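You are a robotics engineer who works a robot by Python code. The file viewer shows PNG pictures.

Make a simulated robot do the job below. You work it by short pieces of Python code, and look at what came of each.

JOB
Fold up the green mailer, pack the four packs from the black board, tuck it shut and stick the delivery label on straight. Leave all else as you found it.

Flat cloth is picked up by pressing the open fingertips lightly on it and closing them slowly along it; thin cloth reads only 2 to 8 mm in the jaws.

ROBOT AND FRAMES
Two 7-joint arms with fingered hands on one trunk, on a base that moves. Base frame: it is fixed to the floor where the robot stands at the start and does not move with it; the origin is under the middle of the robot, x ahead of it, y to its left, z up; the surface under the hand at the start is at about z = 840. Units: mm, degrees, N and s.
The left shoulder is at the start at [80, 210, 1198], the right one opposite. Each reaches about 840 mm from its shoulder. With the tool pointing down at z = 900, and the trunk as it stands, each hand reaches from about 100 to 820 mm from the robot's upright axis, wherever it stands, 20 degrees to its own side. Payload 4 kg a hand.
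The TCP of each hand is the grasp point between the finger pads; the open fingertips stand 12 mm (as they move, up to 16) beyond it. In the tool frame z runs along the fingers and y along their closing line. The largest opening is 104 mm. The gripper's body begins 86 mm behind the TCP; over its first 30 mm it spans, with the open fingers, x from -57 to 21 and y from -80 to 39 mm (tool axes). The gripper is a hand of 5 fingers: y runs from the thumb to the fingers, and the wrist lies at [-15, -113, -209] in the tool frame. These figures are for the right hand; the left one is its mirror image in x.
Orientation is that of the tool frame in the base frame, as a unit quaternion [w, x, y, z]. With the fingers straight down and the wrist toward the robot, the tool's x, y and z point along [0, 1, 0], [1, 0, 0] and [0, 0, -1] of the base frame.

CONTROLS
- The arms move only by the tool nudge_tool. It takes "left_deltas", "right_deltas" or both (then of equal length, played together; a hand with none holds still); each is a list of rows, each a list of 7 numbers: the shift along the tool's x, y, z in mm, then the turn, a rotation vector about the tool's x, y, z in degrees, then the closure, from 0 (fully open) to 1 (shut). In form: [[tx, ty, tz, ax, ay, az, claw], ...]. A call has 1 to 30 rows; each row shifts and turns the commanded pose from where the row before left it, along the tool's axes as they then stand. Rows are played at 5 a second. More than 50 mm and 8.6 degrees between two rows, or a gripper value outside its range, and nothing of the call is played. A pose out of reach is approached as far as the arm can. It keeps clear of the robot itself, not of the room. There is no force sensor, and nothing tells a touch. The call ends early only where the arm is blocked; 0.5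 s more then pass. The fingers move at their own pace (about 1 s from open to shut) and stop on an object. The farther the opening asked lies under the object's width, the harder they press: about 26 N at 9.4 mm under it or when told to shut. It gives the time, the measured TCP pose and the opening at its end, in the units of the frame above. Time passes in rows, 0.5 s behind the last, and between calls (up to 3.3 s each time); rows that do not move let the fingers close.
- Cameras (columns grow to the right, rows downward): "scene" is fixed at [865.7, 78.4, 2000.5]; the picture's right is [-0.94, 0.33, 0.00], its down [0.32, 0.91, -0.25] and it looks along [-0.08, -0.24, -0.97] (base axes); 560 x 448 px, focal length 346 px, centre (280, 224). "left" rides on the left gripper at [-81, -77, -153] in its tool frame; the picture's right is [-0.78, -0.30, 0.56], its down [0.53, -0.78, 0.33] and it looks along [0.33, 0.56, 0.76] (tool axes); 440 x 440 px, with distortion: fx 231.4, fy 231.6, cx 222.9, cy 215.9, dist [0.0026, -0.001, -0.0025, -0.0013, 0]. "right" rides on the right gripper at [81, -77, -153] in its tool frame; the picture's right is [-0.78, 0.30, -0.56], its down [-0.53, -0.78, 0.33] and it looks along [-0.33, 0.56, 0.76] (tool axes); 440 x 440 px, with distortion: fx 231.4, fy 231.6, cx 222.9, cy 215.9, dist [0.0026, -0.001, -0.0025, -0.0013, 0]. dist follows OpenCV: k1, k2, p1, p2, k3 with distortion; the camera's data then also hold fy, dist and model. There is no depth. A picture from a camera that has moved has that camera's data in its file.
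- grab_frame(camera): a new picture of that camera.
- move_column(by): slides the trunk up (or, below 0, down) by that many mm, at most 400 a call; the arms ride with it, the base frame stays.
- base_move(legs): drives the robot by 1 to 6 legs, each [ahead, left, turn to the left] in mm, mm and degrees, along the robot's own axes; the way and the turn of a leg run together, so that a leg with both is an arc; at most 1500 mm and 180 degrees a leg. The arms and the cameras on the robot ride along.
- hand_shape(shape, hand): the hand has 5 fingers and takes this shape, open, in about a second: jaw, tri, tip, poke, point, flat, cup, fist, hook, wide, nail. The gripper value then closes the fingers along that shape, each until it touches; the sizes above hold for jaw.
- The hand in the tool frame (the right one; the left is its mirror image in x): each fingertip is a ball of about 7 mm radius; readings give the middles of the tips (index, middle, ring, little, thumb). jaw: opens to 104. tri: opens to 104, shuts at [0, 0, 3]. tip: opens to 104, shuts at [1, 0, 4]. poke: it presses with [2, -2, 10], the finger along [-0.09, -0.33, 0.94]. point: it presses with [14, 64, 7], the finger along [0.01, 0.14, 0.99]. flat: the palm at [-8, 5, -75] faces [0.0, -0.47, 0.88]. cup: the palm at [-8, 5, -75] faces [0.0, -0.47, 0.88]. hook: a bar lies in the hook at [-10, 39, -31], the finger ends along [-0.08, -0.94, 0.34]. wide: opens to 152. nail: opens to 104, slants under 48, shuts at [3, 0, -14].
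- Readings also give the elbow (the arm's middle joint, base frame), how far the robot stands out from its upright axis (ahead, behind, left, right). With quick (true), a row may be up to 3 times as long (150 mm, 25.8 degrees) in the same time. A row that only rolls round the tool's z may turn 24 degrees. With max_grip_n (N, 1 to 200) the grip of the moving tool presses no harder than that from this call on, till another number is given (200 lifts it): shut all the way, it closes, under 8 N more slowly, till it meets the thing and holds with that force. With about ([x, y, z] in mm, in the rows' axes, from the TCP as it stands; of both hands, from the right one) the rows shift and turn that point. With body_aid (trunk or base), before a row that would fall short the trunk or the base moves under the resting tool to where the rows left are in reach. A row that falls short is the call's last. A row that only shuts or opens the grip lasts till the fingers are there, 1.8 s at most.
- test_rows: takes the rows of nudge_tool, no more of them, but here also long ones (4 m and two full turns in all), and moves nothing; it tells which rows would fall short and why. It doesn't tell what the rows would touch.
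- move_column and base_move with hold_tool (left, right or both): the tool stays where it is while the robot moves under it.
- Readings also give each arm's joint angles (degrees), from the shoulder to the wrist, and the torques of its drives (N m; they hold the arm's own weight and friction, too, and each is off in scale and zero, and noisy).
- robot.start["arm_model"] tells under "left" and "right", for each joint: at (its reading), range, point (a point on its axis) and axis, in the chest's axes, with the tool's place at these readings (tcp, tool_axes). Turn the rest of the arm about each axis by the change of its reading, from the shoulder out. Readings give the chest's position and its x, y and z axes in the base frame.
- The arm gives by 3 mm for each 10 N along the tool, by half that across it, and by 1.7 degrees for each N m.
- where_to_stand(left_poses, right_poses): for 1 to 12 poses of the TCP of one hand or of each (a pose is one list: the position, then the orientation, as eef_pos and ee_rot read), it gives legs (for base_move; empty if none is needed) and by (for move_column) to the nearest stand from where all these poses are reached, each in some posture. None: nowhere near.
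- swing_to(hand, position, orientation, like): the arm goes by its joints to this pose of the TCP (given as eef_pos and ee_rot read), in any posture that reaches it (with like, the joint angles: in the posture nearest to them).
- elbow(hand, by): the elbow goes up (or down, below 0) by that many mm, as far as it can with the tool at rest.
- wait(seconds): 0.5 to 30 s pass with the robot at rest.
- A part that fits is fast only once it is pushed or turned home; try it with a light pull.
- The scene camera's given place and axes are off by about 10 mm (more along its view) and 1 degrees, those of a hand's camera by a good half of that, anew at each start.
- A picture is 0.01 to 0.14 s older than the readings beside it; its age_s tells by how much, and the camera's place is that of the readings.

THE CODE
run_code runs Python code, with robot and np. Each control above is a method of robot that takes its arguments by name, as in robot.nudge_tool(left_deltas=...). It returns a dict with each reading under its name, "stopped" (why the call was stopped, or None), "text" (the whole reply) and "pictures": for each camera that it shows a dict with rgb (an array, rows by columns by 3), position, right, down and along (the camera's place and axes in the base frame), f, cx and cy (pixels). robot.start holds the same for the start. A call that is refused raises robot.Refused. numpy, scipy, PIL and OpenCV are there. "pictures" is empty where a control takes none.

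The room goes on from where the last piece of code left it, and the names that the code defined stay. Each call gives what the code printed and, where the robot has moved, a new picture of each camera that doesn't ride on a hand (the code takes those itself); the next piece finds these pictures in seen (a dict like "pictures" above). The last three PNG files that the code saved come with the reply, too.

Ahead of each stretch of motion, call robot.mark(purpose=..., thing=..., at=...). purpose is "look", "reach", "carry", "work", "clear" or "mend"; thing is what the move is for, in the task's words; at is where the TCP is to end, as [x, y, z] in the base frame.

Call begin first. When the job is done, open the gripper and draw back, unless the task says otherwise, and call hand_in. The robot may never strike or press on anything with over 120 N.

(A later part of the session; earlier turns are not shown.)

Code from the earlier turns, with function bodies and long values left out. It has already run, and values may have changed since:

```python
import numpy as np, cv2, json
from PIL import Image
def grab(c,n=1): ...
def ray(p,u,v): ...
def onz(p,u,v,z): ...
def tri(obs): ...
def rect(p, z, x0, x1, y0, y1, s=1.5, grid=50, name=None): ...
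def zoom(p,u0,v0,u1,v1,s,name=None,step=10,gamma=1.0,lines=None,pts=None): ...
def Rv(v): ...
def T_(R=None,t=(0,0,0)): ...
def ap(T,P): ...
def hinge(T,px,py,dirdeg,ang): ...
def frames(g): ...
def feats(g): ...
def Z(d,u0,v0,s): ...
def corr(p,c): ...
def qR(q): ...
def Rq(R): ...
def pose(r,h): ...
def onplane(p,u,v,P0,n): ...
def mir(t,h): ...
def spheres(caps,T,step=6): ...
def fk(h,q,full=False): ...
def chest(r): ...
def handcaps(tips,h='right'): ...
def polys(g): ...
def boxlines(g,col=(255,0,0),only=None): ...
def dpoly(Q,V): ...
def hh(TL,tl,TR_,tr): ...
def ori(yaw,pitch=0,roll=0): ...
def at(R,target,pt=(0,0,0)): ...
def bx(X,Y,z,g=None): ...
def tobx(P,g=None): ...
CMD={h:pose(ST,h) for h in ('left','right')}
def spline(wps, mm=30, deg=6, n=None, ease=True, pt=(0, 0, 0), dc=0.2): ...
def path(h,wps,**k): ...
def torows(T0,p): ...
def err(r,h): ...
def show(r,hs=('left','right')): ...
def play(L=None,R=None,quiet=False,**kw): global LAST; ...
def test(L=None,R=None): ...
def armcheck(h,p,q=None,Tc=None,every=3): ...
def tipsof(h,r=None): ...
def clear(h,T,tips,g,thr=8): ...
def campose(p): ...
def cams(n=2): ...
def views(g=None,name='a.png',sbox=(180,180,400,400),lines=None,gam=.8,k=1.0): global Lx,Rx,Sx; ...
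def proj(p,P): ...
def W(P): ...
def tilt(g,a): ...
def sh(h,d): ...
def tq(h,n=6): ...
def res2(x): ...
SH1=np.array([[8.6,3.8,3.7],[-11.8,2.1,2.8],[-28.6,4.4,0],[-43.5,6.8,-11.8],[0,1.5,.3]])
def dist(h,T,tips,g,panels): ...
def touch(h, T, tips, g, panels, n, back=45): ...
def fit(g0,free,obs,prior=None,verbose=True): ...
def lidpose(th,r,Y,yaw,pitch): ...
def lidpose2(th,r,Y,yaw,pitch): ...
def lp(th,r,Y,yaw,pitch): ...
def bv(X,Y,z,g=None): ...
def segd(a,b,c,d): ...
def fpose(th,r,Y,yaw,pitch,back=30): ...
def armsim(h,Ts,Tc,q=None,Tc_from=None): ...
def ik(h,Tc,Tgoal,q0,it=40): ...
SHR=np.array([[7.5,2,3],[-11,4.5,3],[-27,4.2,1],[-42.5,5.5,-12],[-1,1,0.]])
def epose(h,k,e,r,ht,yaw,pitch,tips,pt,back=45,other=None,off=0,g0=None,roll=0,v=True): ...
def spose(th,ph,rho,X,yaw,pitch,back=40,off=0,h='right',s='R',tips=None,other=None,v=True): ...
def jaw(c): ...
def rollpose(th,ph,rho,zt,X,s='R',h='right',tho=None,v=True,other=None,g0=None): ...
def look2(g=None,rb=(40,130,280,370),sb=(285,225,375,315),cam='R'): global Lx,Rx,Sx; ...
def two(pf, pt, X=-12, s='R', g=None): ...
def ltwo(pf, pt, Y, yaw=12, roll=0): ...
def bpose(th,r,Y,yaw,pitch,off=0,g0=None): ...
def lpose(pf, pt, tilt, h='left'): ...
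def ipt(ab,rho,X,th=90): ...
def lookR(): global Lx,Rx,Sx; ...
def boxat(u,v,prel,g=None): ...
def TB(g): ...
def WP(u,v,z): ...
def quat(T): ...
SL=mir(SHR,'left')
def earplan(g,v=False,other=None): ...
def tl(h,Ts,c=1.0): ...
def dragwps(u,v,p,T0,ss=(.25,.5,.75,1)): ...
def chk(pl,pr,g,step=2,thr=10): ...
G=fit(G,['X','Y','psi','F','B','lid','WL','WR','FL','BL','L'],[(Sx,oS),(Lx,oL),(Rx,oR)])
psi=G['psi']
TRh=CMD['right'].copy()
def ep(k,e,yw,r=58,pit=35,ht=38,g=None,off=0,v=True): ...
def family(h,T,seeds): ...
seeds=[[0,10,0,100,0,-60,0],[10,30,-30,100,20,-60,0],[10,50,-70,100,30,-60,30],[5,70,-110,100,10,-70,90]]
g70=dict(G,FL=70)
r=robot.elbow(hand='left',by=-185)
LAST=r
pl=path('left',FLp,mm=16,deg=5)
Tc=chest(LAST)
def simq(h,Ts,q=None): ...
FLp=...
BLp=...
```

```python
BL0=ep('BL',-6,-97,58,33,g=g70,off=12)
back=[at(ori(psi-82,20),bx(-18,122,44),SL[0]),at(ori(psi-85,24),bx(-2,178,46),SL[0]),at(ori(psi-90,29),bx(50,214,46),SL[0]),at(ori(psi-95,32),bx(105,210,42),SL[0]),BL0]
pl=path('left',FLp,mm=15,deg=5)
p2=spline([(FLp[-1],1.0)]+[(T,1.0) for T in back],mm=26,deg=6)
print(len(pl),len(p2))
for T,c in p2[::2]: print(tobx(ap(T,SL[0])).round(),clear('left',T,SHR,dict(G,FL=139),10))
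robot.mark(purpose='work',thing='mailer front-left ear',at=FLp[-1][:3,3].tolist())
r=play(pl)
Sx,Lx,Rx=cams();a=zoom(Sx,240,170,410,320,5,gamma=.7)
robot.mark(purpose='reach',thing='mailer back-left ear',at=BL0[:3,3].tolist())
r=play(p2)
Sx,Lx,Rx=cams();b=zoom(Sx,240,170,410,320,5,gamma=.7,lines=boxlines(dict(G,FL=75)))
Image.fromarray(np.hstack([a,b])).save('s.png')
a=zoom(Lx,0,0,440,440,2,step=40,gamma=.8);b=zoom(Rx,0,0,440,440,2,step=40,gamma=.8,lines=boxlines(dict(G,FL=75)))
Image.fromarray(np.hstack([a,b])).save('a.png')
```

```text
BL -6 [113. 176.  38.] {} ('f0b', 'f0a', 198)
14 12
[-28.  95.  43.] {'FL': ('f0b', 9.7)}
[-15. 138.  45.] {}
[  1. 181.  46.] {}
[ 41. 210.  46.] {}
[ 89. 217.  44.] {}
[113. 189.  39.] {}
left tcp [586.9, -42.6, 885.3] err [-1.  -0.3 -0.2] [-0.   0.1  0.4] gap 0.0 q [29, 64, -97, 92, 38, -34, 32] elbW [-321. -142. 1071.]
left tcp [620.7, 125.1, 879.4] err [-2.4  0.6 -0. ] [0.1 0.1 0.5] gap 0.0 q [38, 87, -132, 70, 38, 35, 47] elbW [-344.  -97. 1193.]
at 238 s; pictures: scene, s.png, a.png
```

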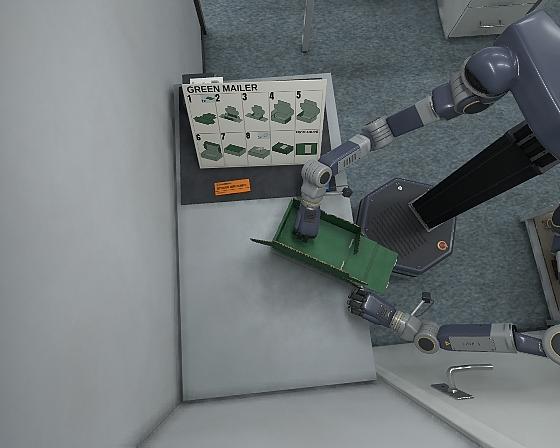

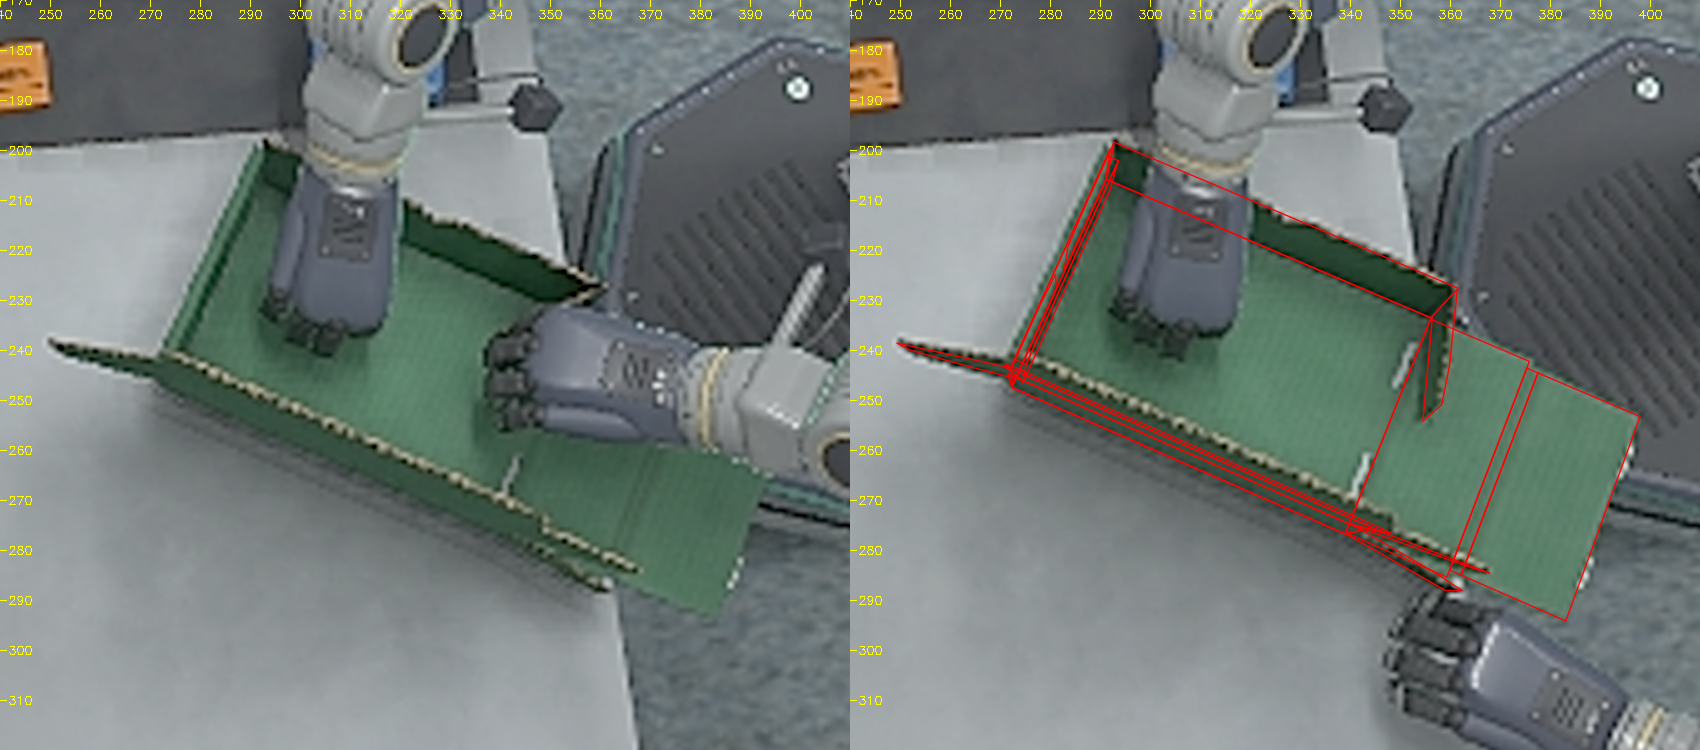

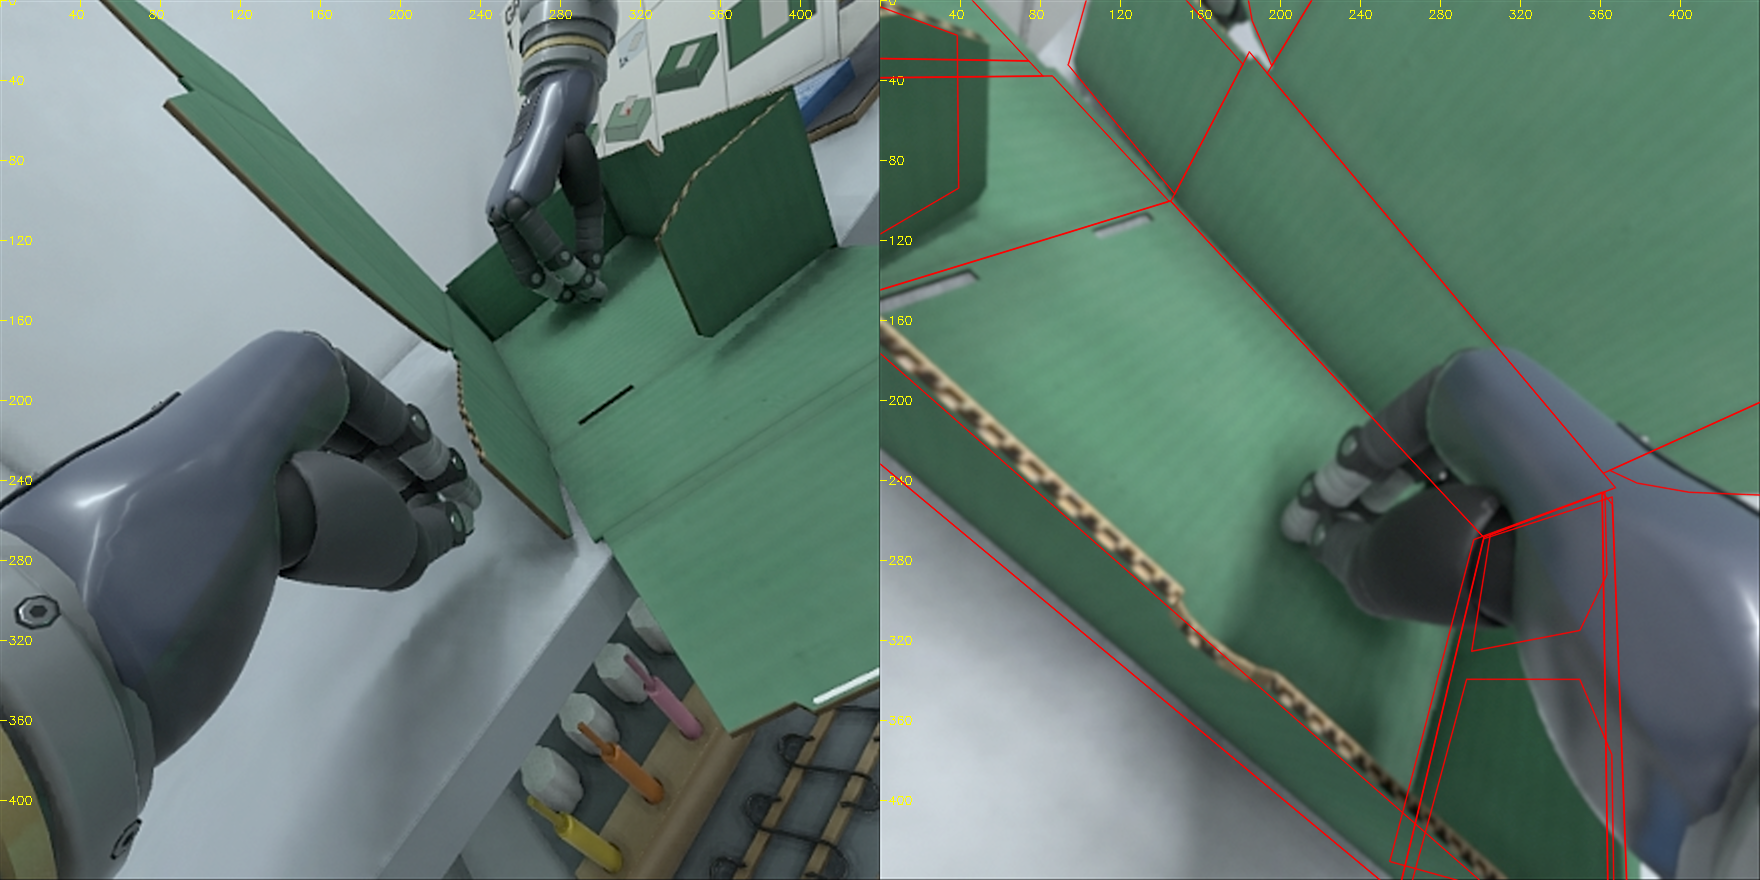

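```python
G.update(FL=78)
BLp=[ep('BL',e,yw,r,pit) for e,yw,r,pit in ((-4,-97,58,33),(30,-93,58,34),(60,-86,58,35),(90,-77,57,33),(115,-69,58,30),(140,-63,60,28))]
back=[at(ori(psi-68,30),bx(14,125,44),SL[0]),at(ori(psi-76,36),bx(0,200,45),SL[0]),at(ori(psi-84,46),bx(-15,280,35),SL[0]),at(ori(psi-88,54),bx(-20,303,0),SL[0]),at(ori(psi-90,58),bx(-20,285,-22),SL[0]),at(ori(psi-90,58),bx(-20,255,-18),SL[0])]
for T in back: print(tobx(ap(T,SL[0])).round(),clear('left',T,SHR,dict(G,BL=78),20))
simq('left',BLp+back)
print(tl('left',BLp+back))
```

```text
BL -4 [ 99. 178.  39.] {'BL': ('f0b', 0.0)} ('f0b', 'f0a', 193)
BL 30 [ 66. 178.  41.] {'BL': ('f0b', 0.0)} ('f0b', 'f0a', 181)
BL 60 [ 39. 162.  42.] {'BL': ('f0b', 0.0)} ('f0b', 'f0a', 160)
BL 90 [ 25. 136.  43.] {'WL': ('f3a', 5.6), 'BL': ('f0b', 0.0)} ('f0b', 'f0a', 131)
BL 115 [ 22. 114.  44.] {'B': ('f3b', 11.8), 'WL': ('f3a', 8.6), 'BL': ('f1b', 0.0)} ('f0b', 'f0a', 109)
BL 140 [22. 93. 44.] {'B': ('f3b', 9.4), 'lid': ('f3b', 10.2), 'WL': ('f3b', 9.9), 'BL': ('f2b', 0.3)} ('f0a', 'palm', 88)
[ 14. 125.  44.] {'WL': ('f3a', 16.9), 'FL': ('tb', 17.1), 'BL': ('tc', -7.0)}
[  0. 200.  45.] {}
[-15. 280.  35.] {}
[-20. 303.   0.] {}
[-20. 285. -22.] {'Li': ('f1c', 6.8)}
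[-20. 255. -18.] {'Li': ('f1c', -7.0)}
     [38, 86, -132, 71, 38, 34, 46] 0 [-348.  -99. 1192.]
     [44, 83, -127, 82, 45, 24, 34] 0 [-376.  -89. 1175.]
     [50, 70, -116, 91, 53, 6, 14] 0 [-415.  -95. 1103.]
     [52, 44, -96, 95, 34, -20, 10] 0 [-442. -168.  984.]
     [43, 35, -85, 96, 14, -33, 22] 0 [-422. -211.  951.]
     [32, 34, -78, 94, 3, -41, 34] 0 [-394. -226.  948.]
     [46, 31, -86, 99, 12, -35, 20] 0 [-437. -225.  940.]
     [76, 40, -112, 107, 37, -16, 0] 0 [-526. -184.  976.]
     [79, 67, -136, 104, 44, 26, 5] 0 [-552. -108. 1093.]
     [77, 63, -144, 90, 37, 48, 9] 0 [-540. -111. 1078.]
     [72, 57, -142, 80, 35, 55, 11] 0 [-514. -120. 1049.]
     [68, 55, -139, 79, 36, 51, 10] 0 [-497. -123. 1040.]
every row is in reach
left fingertips at the last pose, as now bent (base frame): [[472.0, 75.0, 824.0], [481.0, 88.0, 823.0], [492.0, 102.0, 826.0], [496.0, 119.0, 834.0], [472.0, 82.0, 820.0]]
at 238 s; pictures: scene
```

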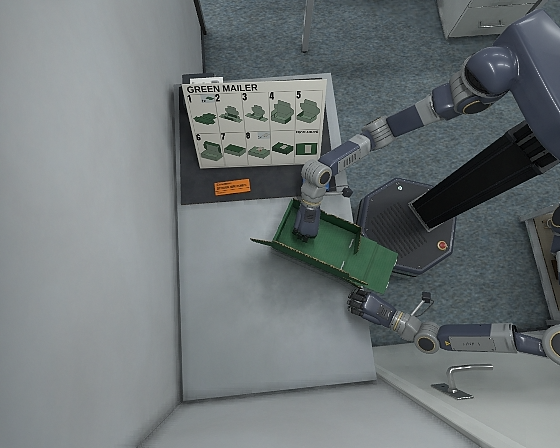

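```python
def sp(th,ph,rho,pitch,c,yaw=-90,X=-18,off=0,v=True,g=None):
    tips=jaw(c);g=dict(g or G);g.update(L=th,Lg=ph/2,Li=ph/2,FL=max(g['FL'],90 if th>60 else 0),BL=max(g['BL'],90 if th>60 else 0))
    F=frames(g)['Li'];n=F[:3,2]
    T=at(ori(g['psi']+yaw,pitch),ap(F,[rho,-X,-9]),mir(tips[0],'left'))
    T,k,nm,sv=touch('left',T,tips,g,['Li'],n,back=30);T=T_(None,-n*off)@T
    if v: print(th,ph,'c',c,nm,sv,tobx(ap(T,mir(tips,'left')))[[0,4]].round().tolist(),clear('left',T,tips,g,10),hh(T,tips,TRh,SH1))
    return (T,float(c))
g78=dict(G,BL=78)
U0=sp(0,0,60,62,.25,yaw=-84,off=12,g=g78)
up=[sp(*a,yaw=y,g=g78) for a,y in (((0,0,60,62,.25),-84),((25,0,55,58,.25),-85),((50,0,52,50,.25),-87),((72,0,50,42,.25),-89),((91,0,50,34,.25),-90),((92,30,52,26,.25),-90),((92,60,54,18,.25),-90),((92,90,55,12,.25),-90),((91,115,55,8,.3),-90))]
back=[(at(ori(psi-68,30),bx(14,125,44),SL[0]),1.0),(at(ori(psi-74,36),bx(0,200,48),SL[0]),1.0),(at(ori(psi-79,48),bx(-12,285,38),mir(jaw(.7)[0],'left')),.7),(at(ori(psi-83,58),bx(-18,300,-2),mir(jaw(.4)[0],'left')),.4),(at(ori(psi-84,62),bx(-18,284,-26),mir(jaw(.25)[0],'left')),.25),U0]
p2=spline([(BLp[-1],1.0)]+back,mm=26,deg=6)
for T,c in p2: print(tobx(ap(T,mir(jaw(c)[0],'left'))).round(),clear('left',T,jaw(c),g78,12))
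simq('left',BLp+[T for T,c in back+up])
print(tl('left',BLp+[T for T,c in back+up]))
```

```text
0 0 c 0.25 f1b -14.3 [[-18.0, 261.0, -33.0], [-17.0, 305.0, -114.0]] {} ('f0c', 'f0b', 266)
0 0 c 0.25 f1b -14.3 [[-18.0, 261.0, -21.0], [-17.0, 305.0, -102.0]] {'Li': ('f1b', 0.2)} ('f0c', 'f0b', 264)
25 0 c 0.25 f1b -7.6 [[-18.0, 250.0, 44.0], [-16.0, 300.0, -34.0]] {'Li': ('f1b', 0.1)} ('f0c', 'cam', 248)
50 0 c 0.25 f1b -1.9 [[-18.0, 214.0, 96.0], [-15.0, 274.0, 26.0]] {'Li': ('f1b', 0.0)} ('f0c', 'cam', 201)
72 0 c 0.25 f0c -1.3 [[-18.0, 171.0, 122.0], [-13.0, 240.0, 61.0]] {'Li': ('f0c', 0.3)} ('f0c', 'cam', 161)
91 0 c 0.25 f0c -1.3 [[-18.0, 129.0, 132.0], [-12.0, 206.0, 81.0]] {'Li': ('f0c', 0.3)} ('f0c', 'cam', 130)
92 30 c 0.25 f0c -1.3 [[-18.0, 97.0, 131.0], [-12.0, 180.0, 92.0]] {'Li': ('f0c', 0.3)} ('f1c', 'palm', 102)
92 60 c 0.25 f0c -1.3 [[-18.0, 71.0, 115.0], [-12.0, 159.0, 88.0]] {'Li': ('f0c', 0.3)} ('f1c', 'palm', 73)
92 90 c 0.25 f0c -1.3 [[-18.0, 57.0, 88.0], [-12.0, 147.0, 69.0]] {'Li': ('f0c', 0.3)} ('f1c', 'palm', 54)
91 115 c 0.3 f0c -1.2 [[-18.0, 59.0, 63.0], [-12.0, 145.0, 52.0]] {'Li': ('f0c', 0.2)} ('f1b', 'palm', 52)
[ 22. 100.  45.] {'B': ('f3b', 10.6), 'WL': ('f3b', 10.7), 'FL': ('ta', 10.0), 'BL': ('tb', -7.8)}
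[ 17. 121.  46.] {'BL': ('f2b', -7.9)}
[ 12. 145.  47.] {'BL': ('f0c', -2.7)}
[  8. 169.  49.] {}
[  3. 193.  50.] {}
[ -0. 216.  51.] {}
[ -4. 240.  50.] {}
[ -8. 263.  46.] {}
[-11. 281.  40.] {}
[-14. 291.  32.] {}
[-17. 298.  14.] {}
[-18. 300.  -5.] {}
[-18. 288. -23.] {}
[-18. 273. -31.] {}
[-18. 261. -33.] {'Li': ('f1b', 10.9)}
     [38, 86, -132, 71, 38, 34, 46] 0 [-348.  -99. 1192.]
     [44, 83, -127, 82, 45, 24, 34] 0 [-376.  -89. 1175.]
     [50, 70, -116, 91, 53, 6, 14] 0 [-415.  -95. 1103.]
     [52, 44, -96, 95, 34, -20, 10] 0 [-442. -168.  984.]
     [43, 35, -85, 96, 14, -33, 22] 0 [-422. -211.  951.]
     [32, 34, -78, 94, 3, -41, 34] 0 [-394. -226.  948.]
     [46, 31, -86, 99, 12, -35, 20] 0 [-437. -225.  940.]
     [78, 37, -112, 108, 32, -19, 2] 0 [-530. -198.  966.]
     [90, 61, -139, 104, 36, 27, 5] 0 [-595. -140. 1065.]
     [89, 52, -144, 82, 23, 52, 13] 0 [-581. -159. 1026.]
     [84, 44, -142, 69, 22, 61, 13] 0 [-552. -174.  994.]
     [80, 41, -139, 66, 22, 60, 13] 0 [-536. -180.  982.]
     [82, 42, -139, 69, 22, 58, 13] 0 [-542. -176.  988.]
     [85, 52, -137, 89, 23, 43, 15] 0 [-564. -151. 1026.]
     [79, 59, -128, 103, 25, 22, 21] 0 [-547. -124. 1057.]
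     [66, 66, -117, 108, 29, 5, 28] 0 [-494.  -99. 1084.]
     [53, 74, -110, 106, 35, -6, 34] 0 [-426.  -87. 1123.]
     [41, 84, -108, 103, 45, -13, 37] 0 [-367.  -93. 1172.]
     [30, 92, -111, 96, 60, -16, 35] 0 [-315. -115. 1217.]
     [23, 94, -115, 90, 72, -18, 28] 0 [-284. -137. 1228.]
     [20, 93, -116, 86, 77, -20, 23] 0 [-271. -147. 1225.]
every row is in reach
left fingertips at the last pose, as now bent (base frame): [[586.0, -31.0, 898.0], [595.0, -18.0, 899.0], [608.0, -6.0, 902.0], [619.0, 5.0, 914.0], [585.0, -22.0, 899.0]]
at 238 s; pictures: scene
```

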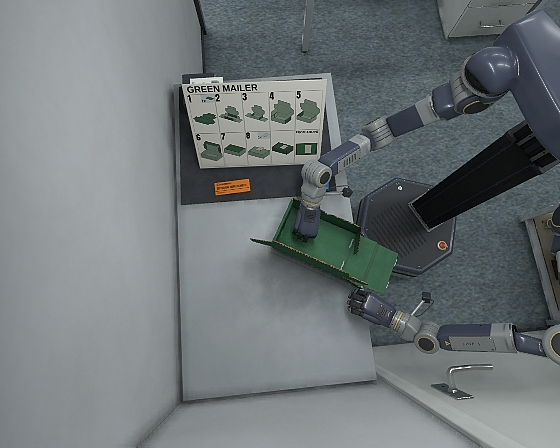

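```python
print(armsim('left',BLp+[T for T,c in back+up],Tc))
robot.mark(purpose='work',thing='mailer back-left ear',at=BLp[-1][:3,3].tolist())
r=play(path('left',BLp,mm=15,deg=5))
Sx,Lx,Rx=cams();a=zoom(Sx,240,170,410,320,5,gamma=.7)
robot.mark(purpose='reach',thing='mailer left side wall',at=U0[0][:3,3].tolist())
r=play(p2)
G.update(BL=78)
Sx,Lx,Rx=cams();b=zoom(Sx,240,170,410,320,5,gamma=.7,lines=boxlines(G))
Image.fromarray(np.hstack([a,b])).save('s.png')
a=zoom(Lx,0,0,440,440,2,step=40,gamma=.8,lines=boxlines(G));b=zoom(Rx,0,0,440,440,2,step=40,gamma=.8,lines=boxlines(G))
Image.fromarray(np.hstack([a,b])).save('a.png')
```

```text
({'e': 0, 'lim': 3, 'hand': 24, 'wall': 32, 'elbz': 9999, 'j': 3}, [19, 94, -118, 86, 78, -19, 24], array([-269., -150., 1232.]))
left tcp [615.3, 3.1, 884.9] err [-0.4  0.9 -0.4] [-0.4 -0.   0.3] gap 0.0 q [32, 32, -76, 95, 2, -42, 32] elbW [-397. -237.  941.]
left tcp [450.3, 100.6, 769.4] err [-1.   0.2  1.5] [-0.3  0.1  0.2] gap 78.4 q [84, 40, -138, 68, 17, 58, 15] elbW [-545. -188.  975.]
at 253 s; pictures: scene, s.png, a.png
```

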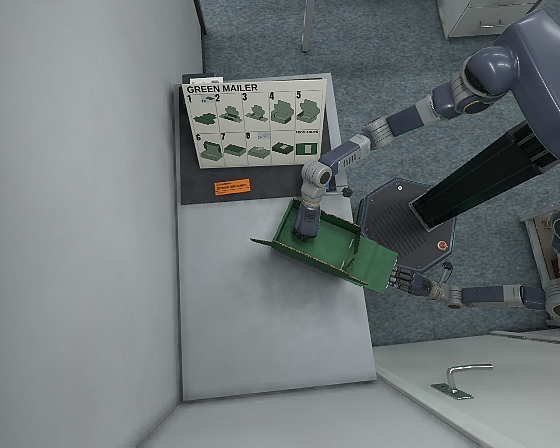

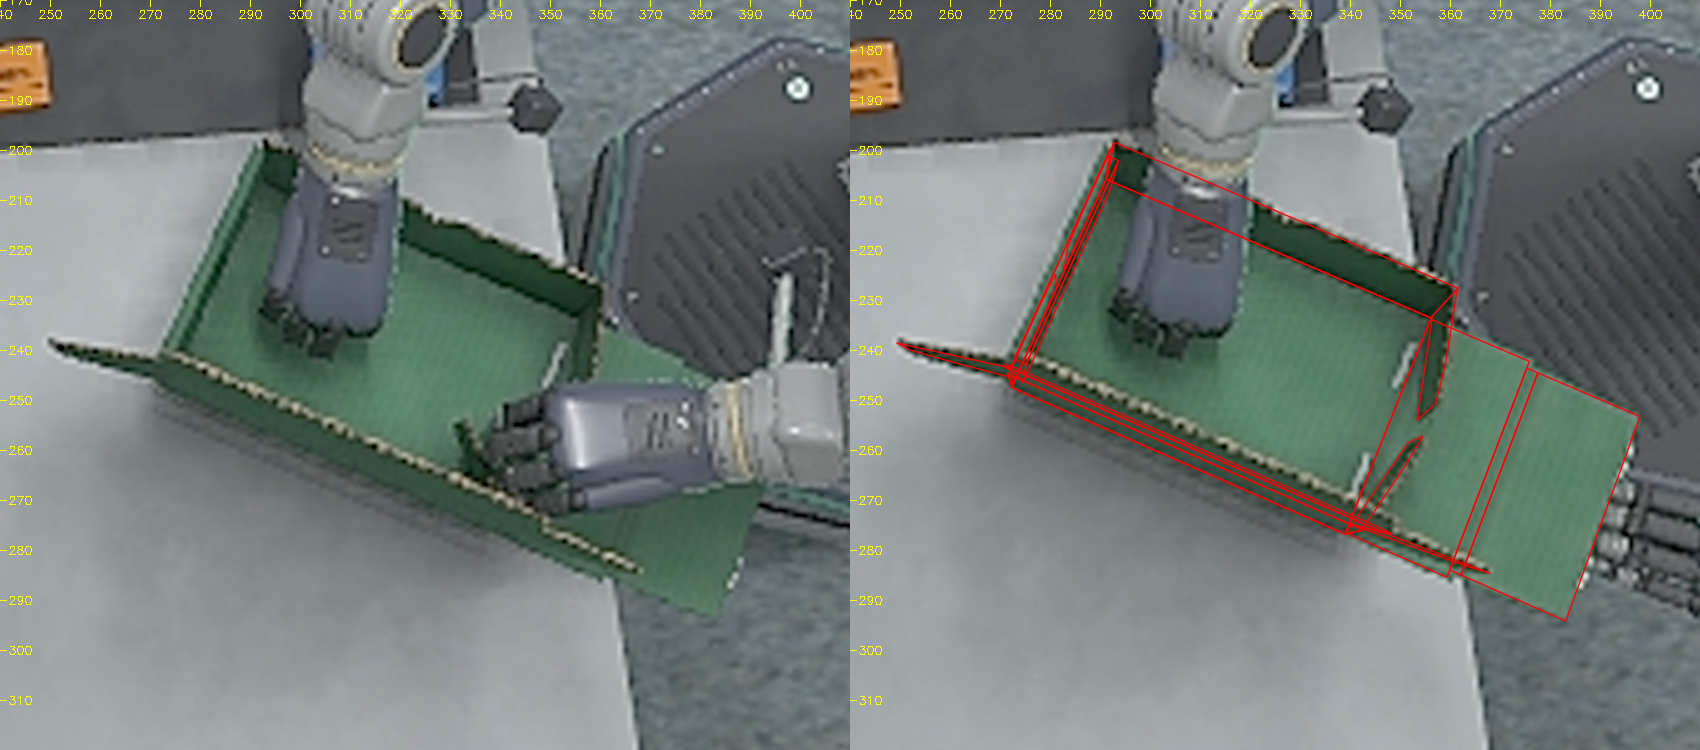

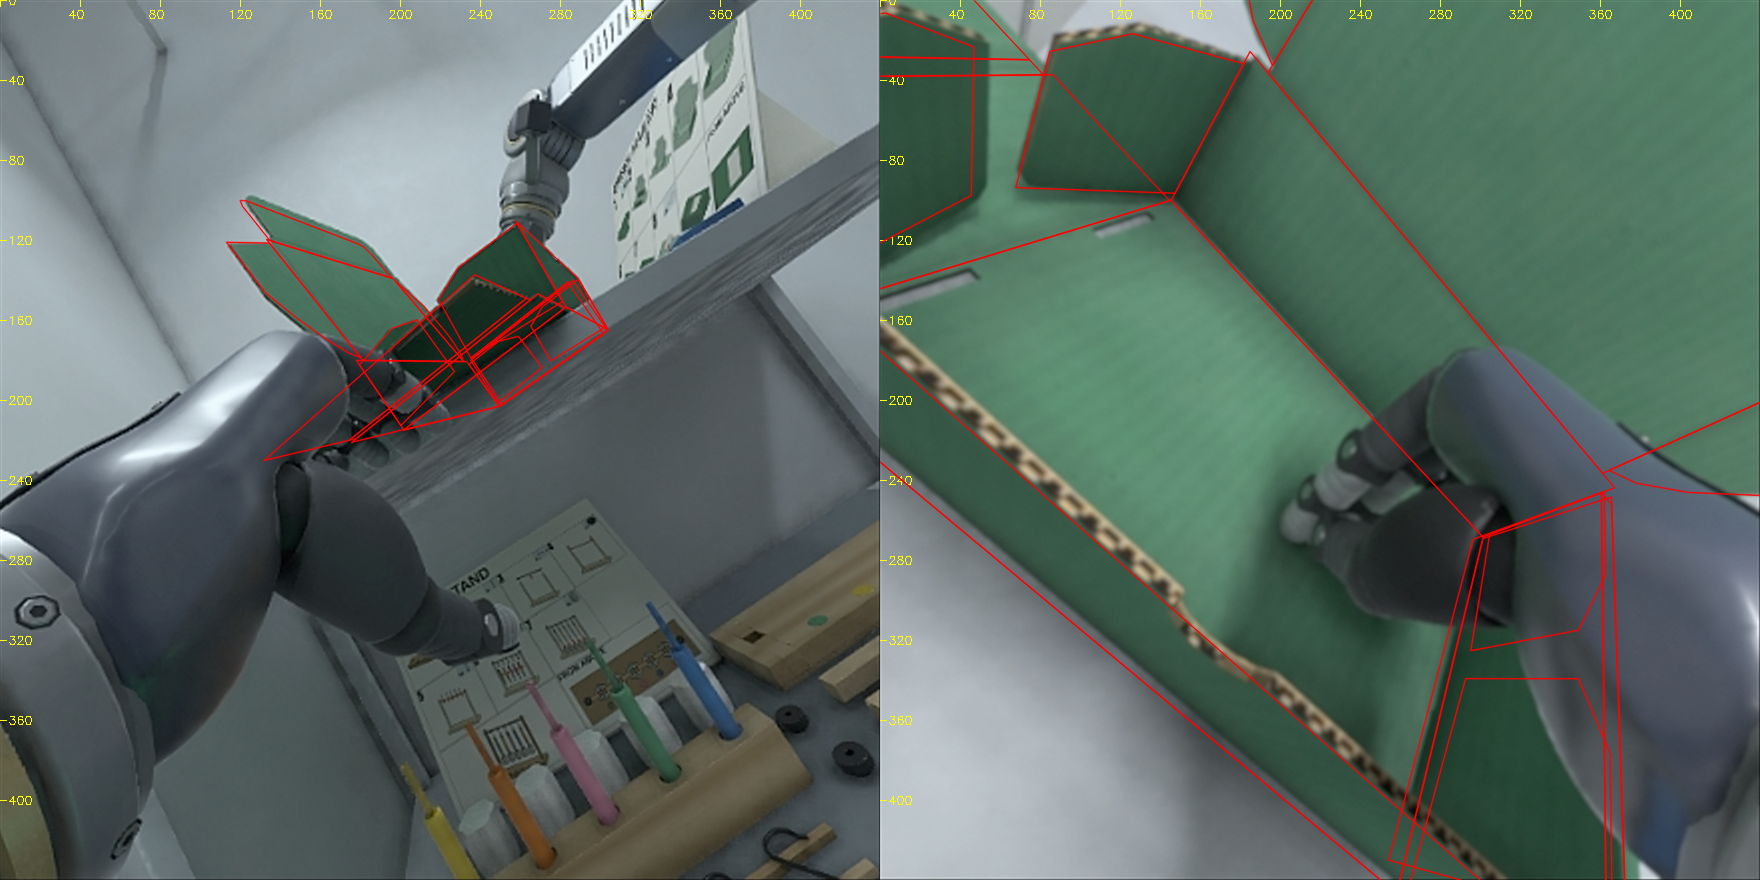

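```python
G.update(FL=80,BL=79)
robot.mark(purpose='work',thing='mailer left side wall',at=up[4][0][:3,3].tolist())
r=play(path('left',up[:5],mm=18,deg=5))
g=dict(G,L=90,FL=90,BL=90)
views(g,sbox=(240,170,430,330))
print(tobx(ap(pose(LAST,'left'),np.array(LAST['left_fingertips']))).round(1))
```

```text
left tcp [536.3, 21.7, 950.4] err [-1.9 -0.1  0.8] [0.  0.2 0.4] gap 80.3 q [53, 74, -109, 108, 34, -8, 35] elbW [-429.  -85. 1119.]
[[-19.3 130.4 132.5]
 [ -2.  128.5 133.7]
 [ 14.9 131.6 136.7]
 [ 29.2 141.1 146.1]
 [-13.6 208.3  81.5]]
at 261 s; pictures: scene, a.png, s.png
```

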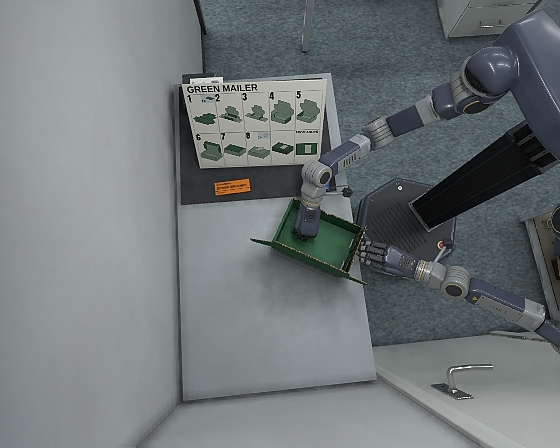

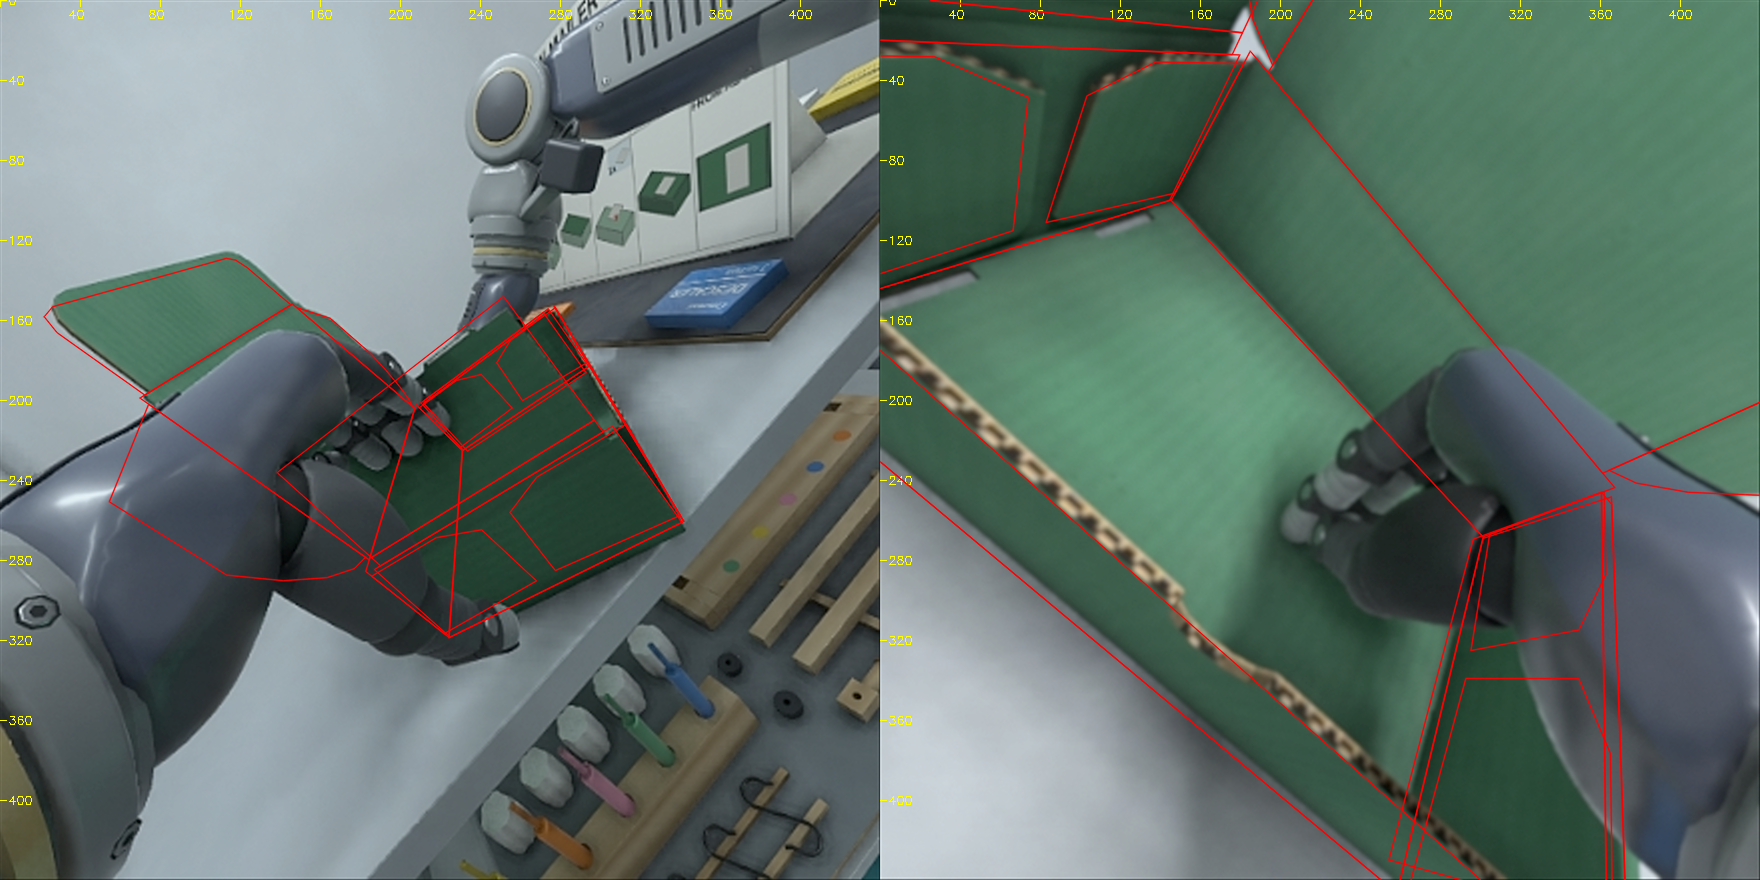

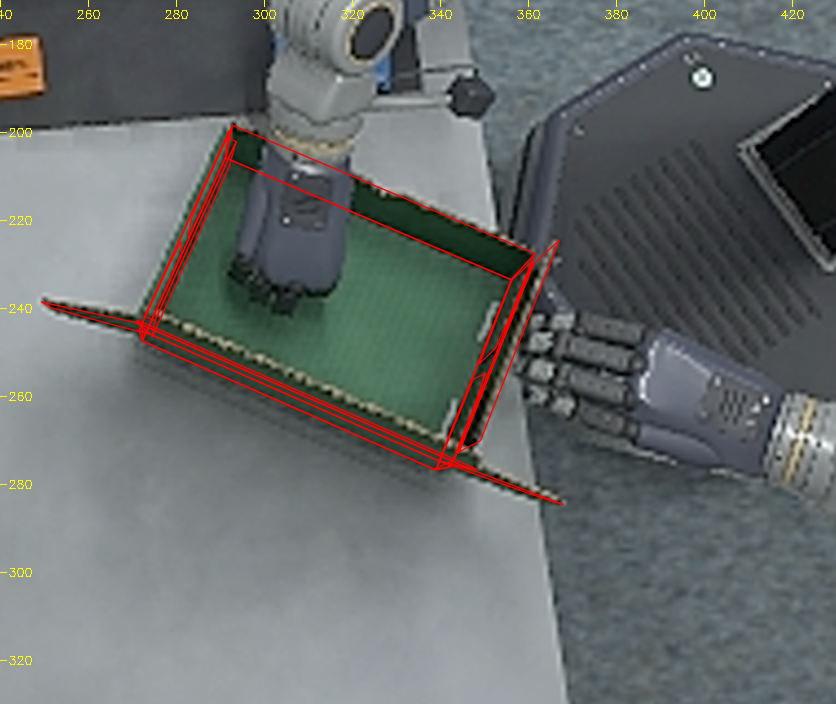

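```python
PIC={'L1':Lx}
robot.mark(purpose='work',thing='mailer left inner wall',at=up[7][0][:3,3].tolist())
r=play(path('left',up[5:8],mm=12,deg=4))
g=dict(G,L=92,Lg=45,Li=45,FL=92,BL=92)
views(g,sbox=(240,170,430,330))
print(tobx(ap(pose(LAST,'left'),np.array(LAST['left_fingertips']))).round(1));show(LAST)
```

```text
left tcp [587.2, -21.3, 922.9] err [0.8 2.4 1. ] [-0.2 -0.3  0.1] gap 79.7 q [21, 99, -120, 91, 68, -14, 37] elbW [-272. -148. 1252.]
[[-16.3  57.2  89.6]
 [  0.7  57.5  89.5]
 [ 18.4  57.9  93.2]
 [ 32.4  62.6 106.3]
 [ -9.6 149.7  69.8]]
left tcp [587.2, -21.3, 922.9] err [0.8 2.4 1. ] [-0.2 -0.3  0.1] gap 79.7 q [21, 99, -120, 91, 68, -14, 37] elbW [-272. -148. 1252.]
right tcp [681.1, -114.2, 854.4] err [ 2.6  2.8 11.4] [ 0.6 -0.9  0. ] gap 0.0 q [29, 39, -35, 72, 52, -72, -45] elbW [-101. -772.  958.]
at 267 s; pictures: scene, a.png, s.png
```

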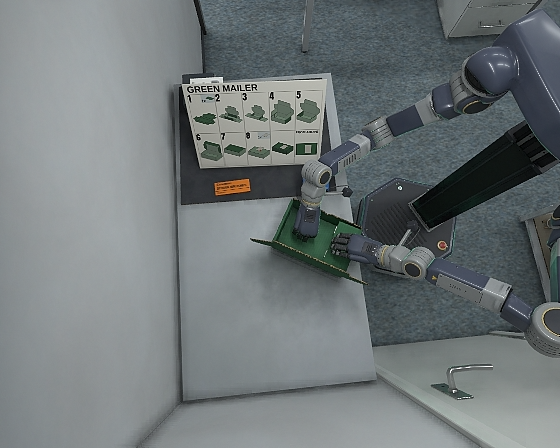

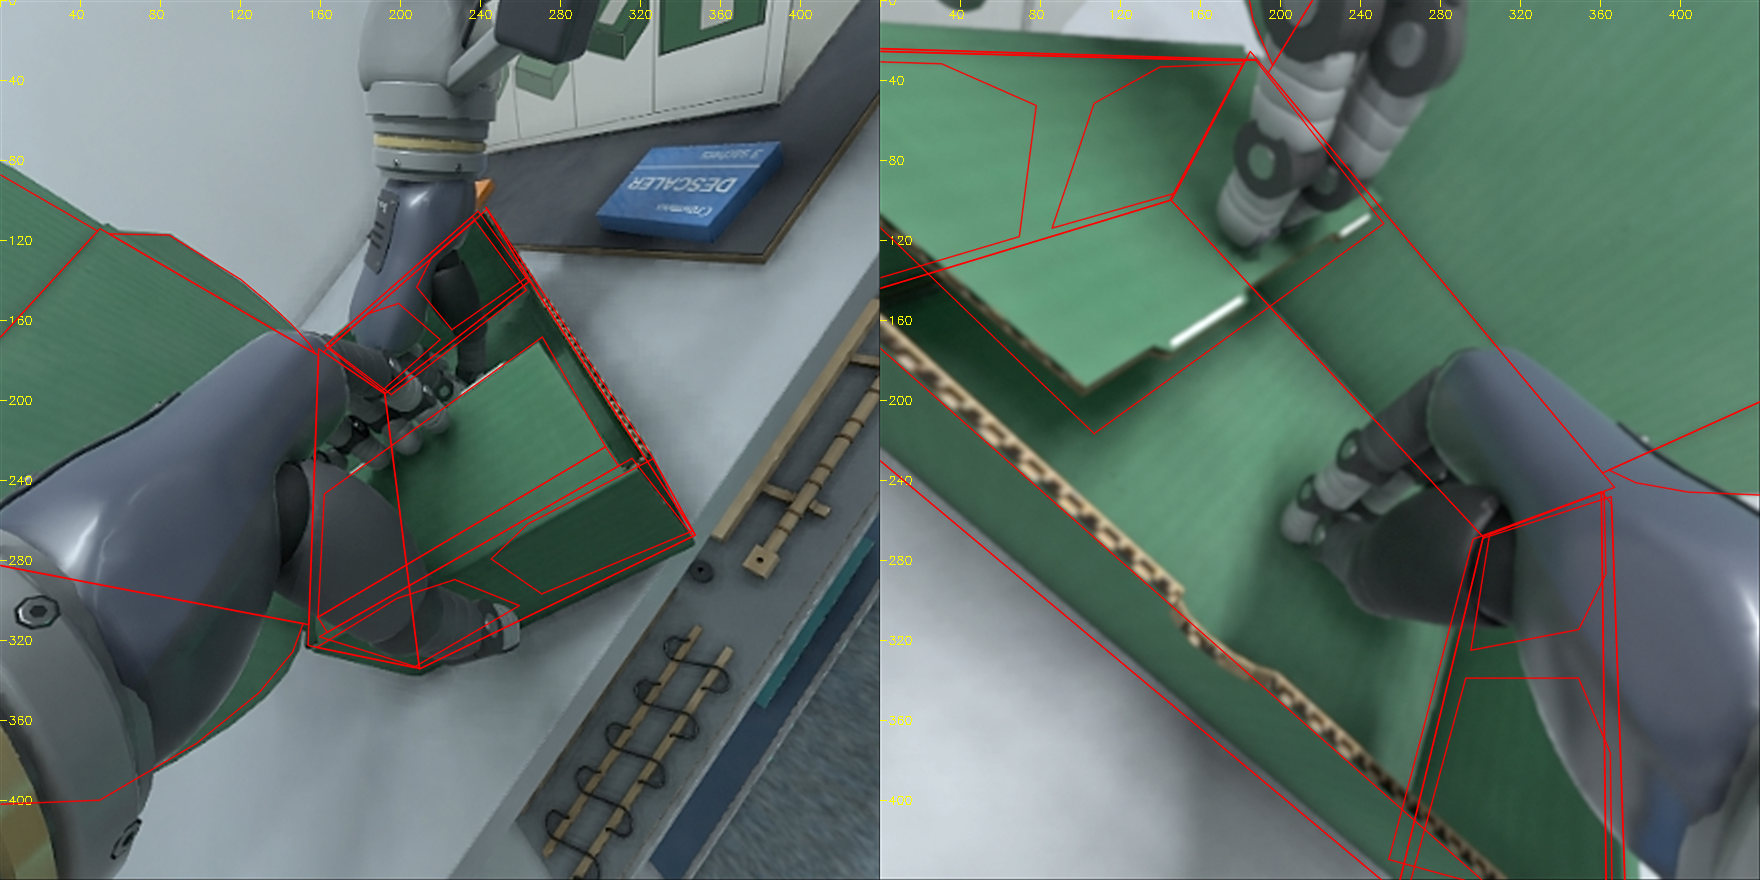

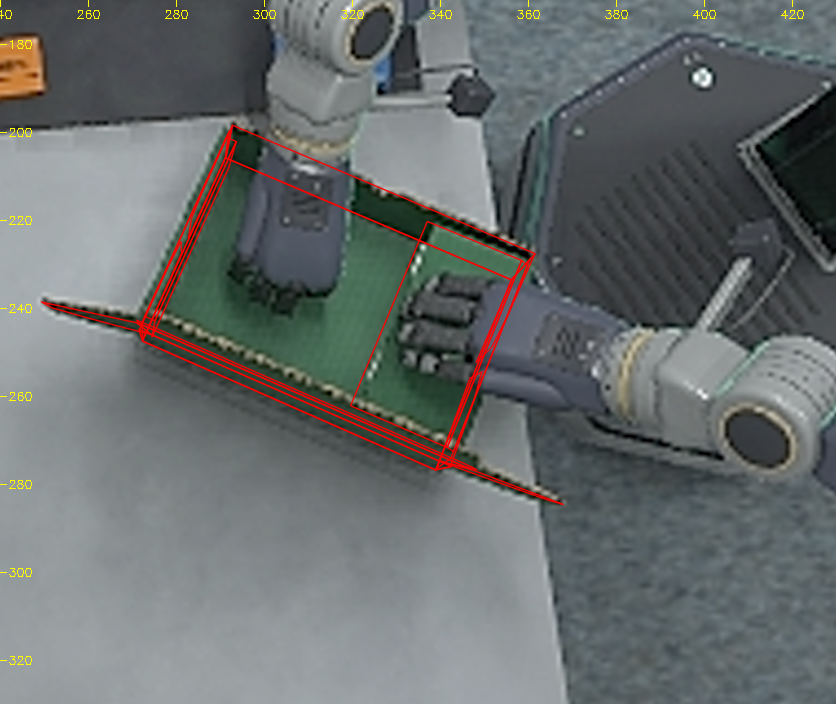

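```python
oL=Z({'ioFL':(541,341),'irFL':(620,467),'cFL':(696,541),'cBL':(419,674)},0,0,2)
oR=Z({'ioFL':(206,391),'ioBL':(500,204)},0,0,2)
g=fit(g,['X','Y','psi','L','Lg','Li'],[(Lx,oL),(Rx,oR)],prior=dict(X=2,Y=2,psi=.7,L=4,Lg=20,Li=20))
f=feats(g);print({k:tobx(f[k],g).round(1) for k in ('ioFL','irFL')})
print(tobx(ap(pose(LAST,'left'),np.array(LAST['left_fingertips'])),g).round(1))
zoom(Lx,260,170,360,290,8,'a.png',gamma=.6,lines=boxlines(g))
```

```text
X=669.0(0.6) Y=-82.6(0.6) psi=46.9(0.3) L=87.8(0.6) Lg=88.7(12.7) Li=-1.5(14.3) rms 1.37 {}
{'ioFL': array([-73.9,  42.5,  80.5]), 'irFL': array([-73.9, 115.6,  74.2])}
[[-18.1  54.7  89.6]
 [ -1.1  55.   89.5]
 [ 16.6  55.3  93.2]
 [ 30.7  59.9 106.3]
 [-10.8 147.2  69.8]]
at 267 s; pictures: a.png
```

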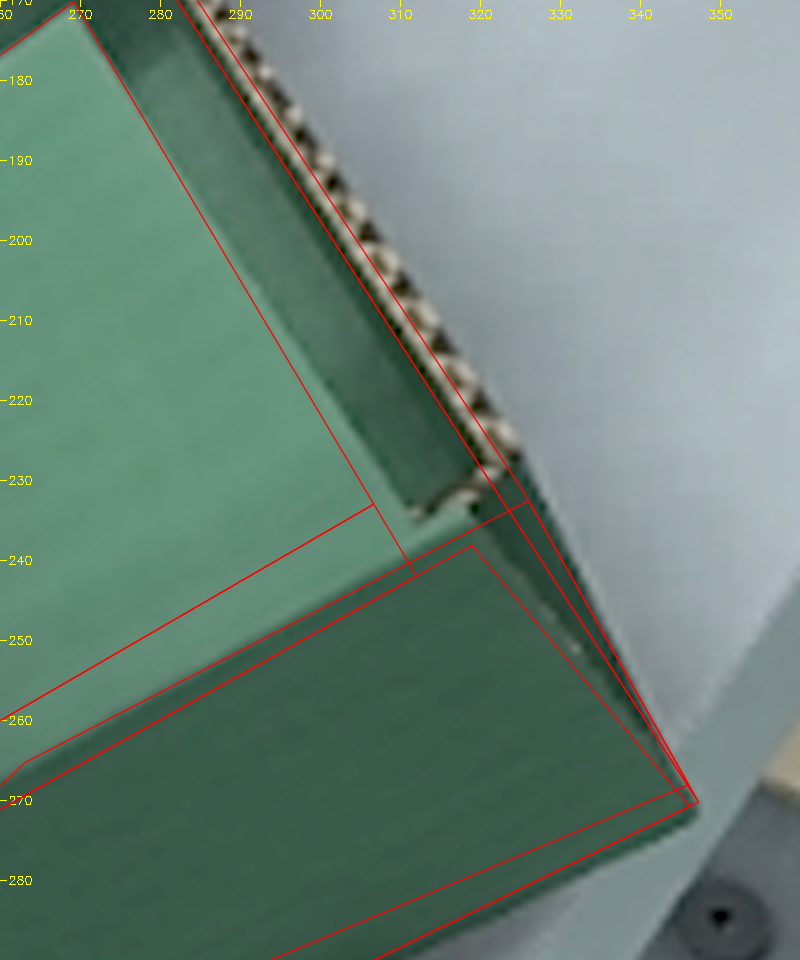

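```python
G.update(X=g['X'],Y=(g['Y']*2+G['Y'])/3,psi=g['psi'],L=90,Lg=90,Li=0,FL=90,BL=90);psi=G['psi']
st=[((62,70),(147,57),103),((68,52),(138,47),127),((77,39),(131.5,37),143),((88,30),(130.5,29),160)]
wp=[]
for pf,pt,ph in st:
    T,c=two(pf,pt,X=-11,s='L');wp.append((T,c));gg=dict(G,Li=ph-90)
    print(ph,round(c,2),clear('left',T,jaw(c),gg,8),hh(T,jaw(c),TRh,SH1))
pl=path('left',wp,mm=8,deg=3,dc=.07,pt=(0,30,0))
print(len(pl))
robot.mark(purpose='work',thing='mailer left inner wall',at=wp[-1][0][:3,3].tolist())
r=play(pl,max_grip_n=24)
g=dict(G,Li=70)
views(g,sbox=(240,170,430,330))
print(tobx(ap(pose(LAST,'left'),np.array(LAST['left_fingertips']))).round(1));show(LAST)
```

```text
103 0.31 {'Li': ('f0c', -2.7)} ('f1b', 'palm', 57)
127 0.46 {'L': ('tc', 7.1), 'Li': ('f0c', -0.8), 'FL': ('tc', 7.4)} ('f1b', 'palm', 59)
143 0.61 {'L': ('tc', 0.6), 'Lg': ('ta', 5.5), 'Li': ('f0c', -2.6), 'FL': ('tc', 0.9)} ('f1a', 'palm', 61)
160 0.73 {'L': ('tc', -0.4), 'Lg': ('ta', 3.9), 'Li': ('f0c', -1.7), 'FL': ('tc', -0.2)} ('f1a', 'palm', 68)
10
left tcp [581.8, -16.9, 873.2] err [0.1 0.  0.2] [-0.3  0.2  0.5] gap 34.6 q [14, 97, -124, 83, 87, -20, 21] elbW [-248. -166. 1244.]
[[-16.7  87.6  30.8]
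 [  0.   85.4  30.5]
 [ 16.6  87.3  33.9]
 [ 33.2  87.1  45.7]
 [-10.8 127.6  32.3]]
left tcp [581.8, -16.9, 873.2] err [0.1 0.  0.2] [-0.3  0.2  0.5] gap 34.6 q [14, 97, -124, 83, 87, -20, 21] elbW [-248. -166. 1244.]
right tcp [681.1, -114.3, 854.4] err [ 2.6  2.7 11.4] [ 0.6 -0.9  0. ] gap 0.0 q [29, 39, -35, 72, 52, -72, -46] elbW [-106. -770.  954.]
at 274 s; pictures: scene, a.png, s.png
```

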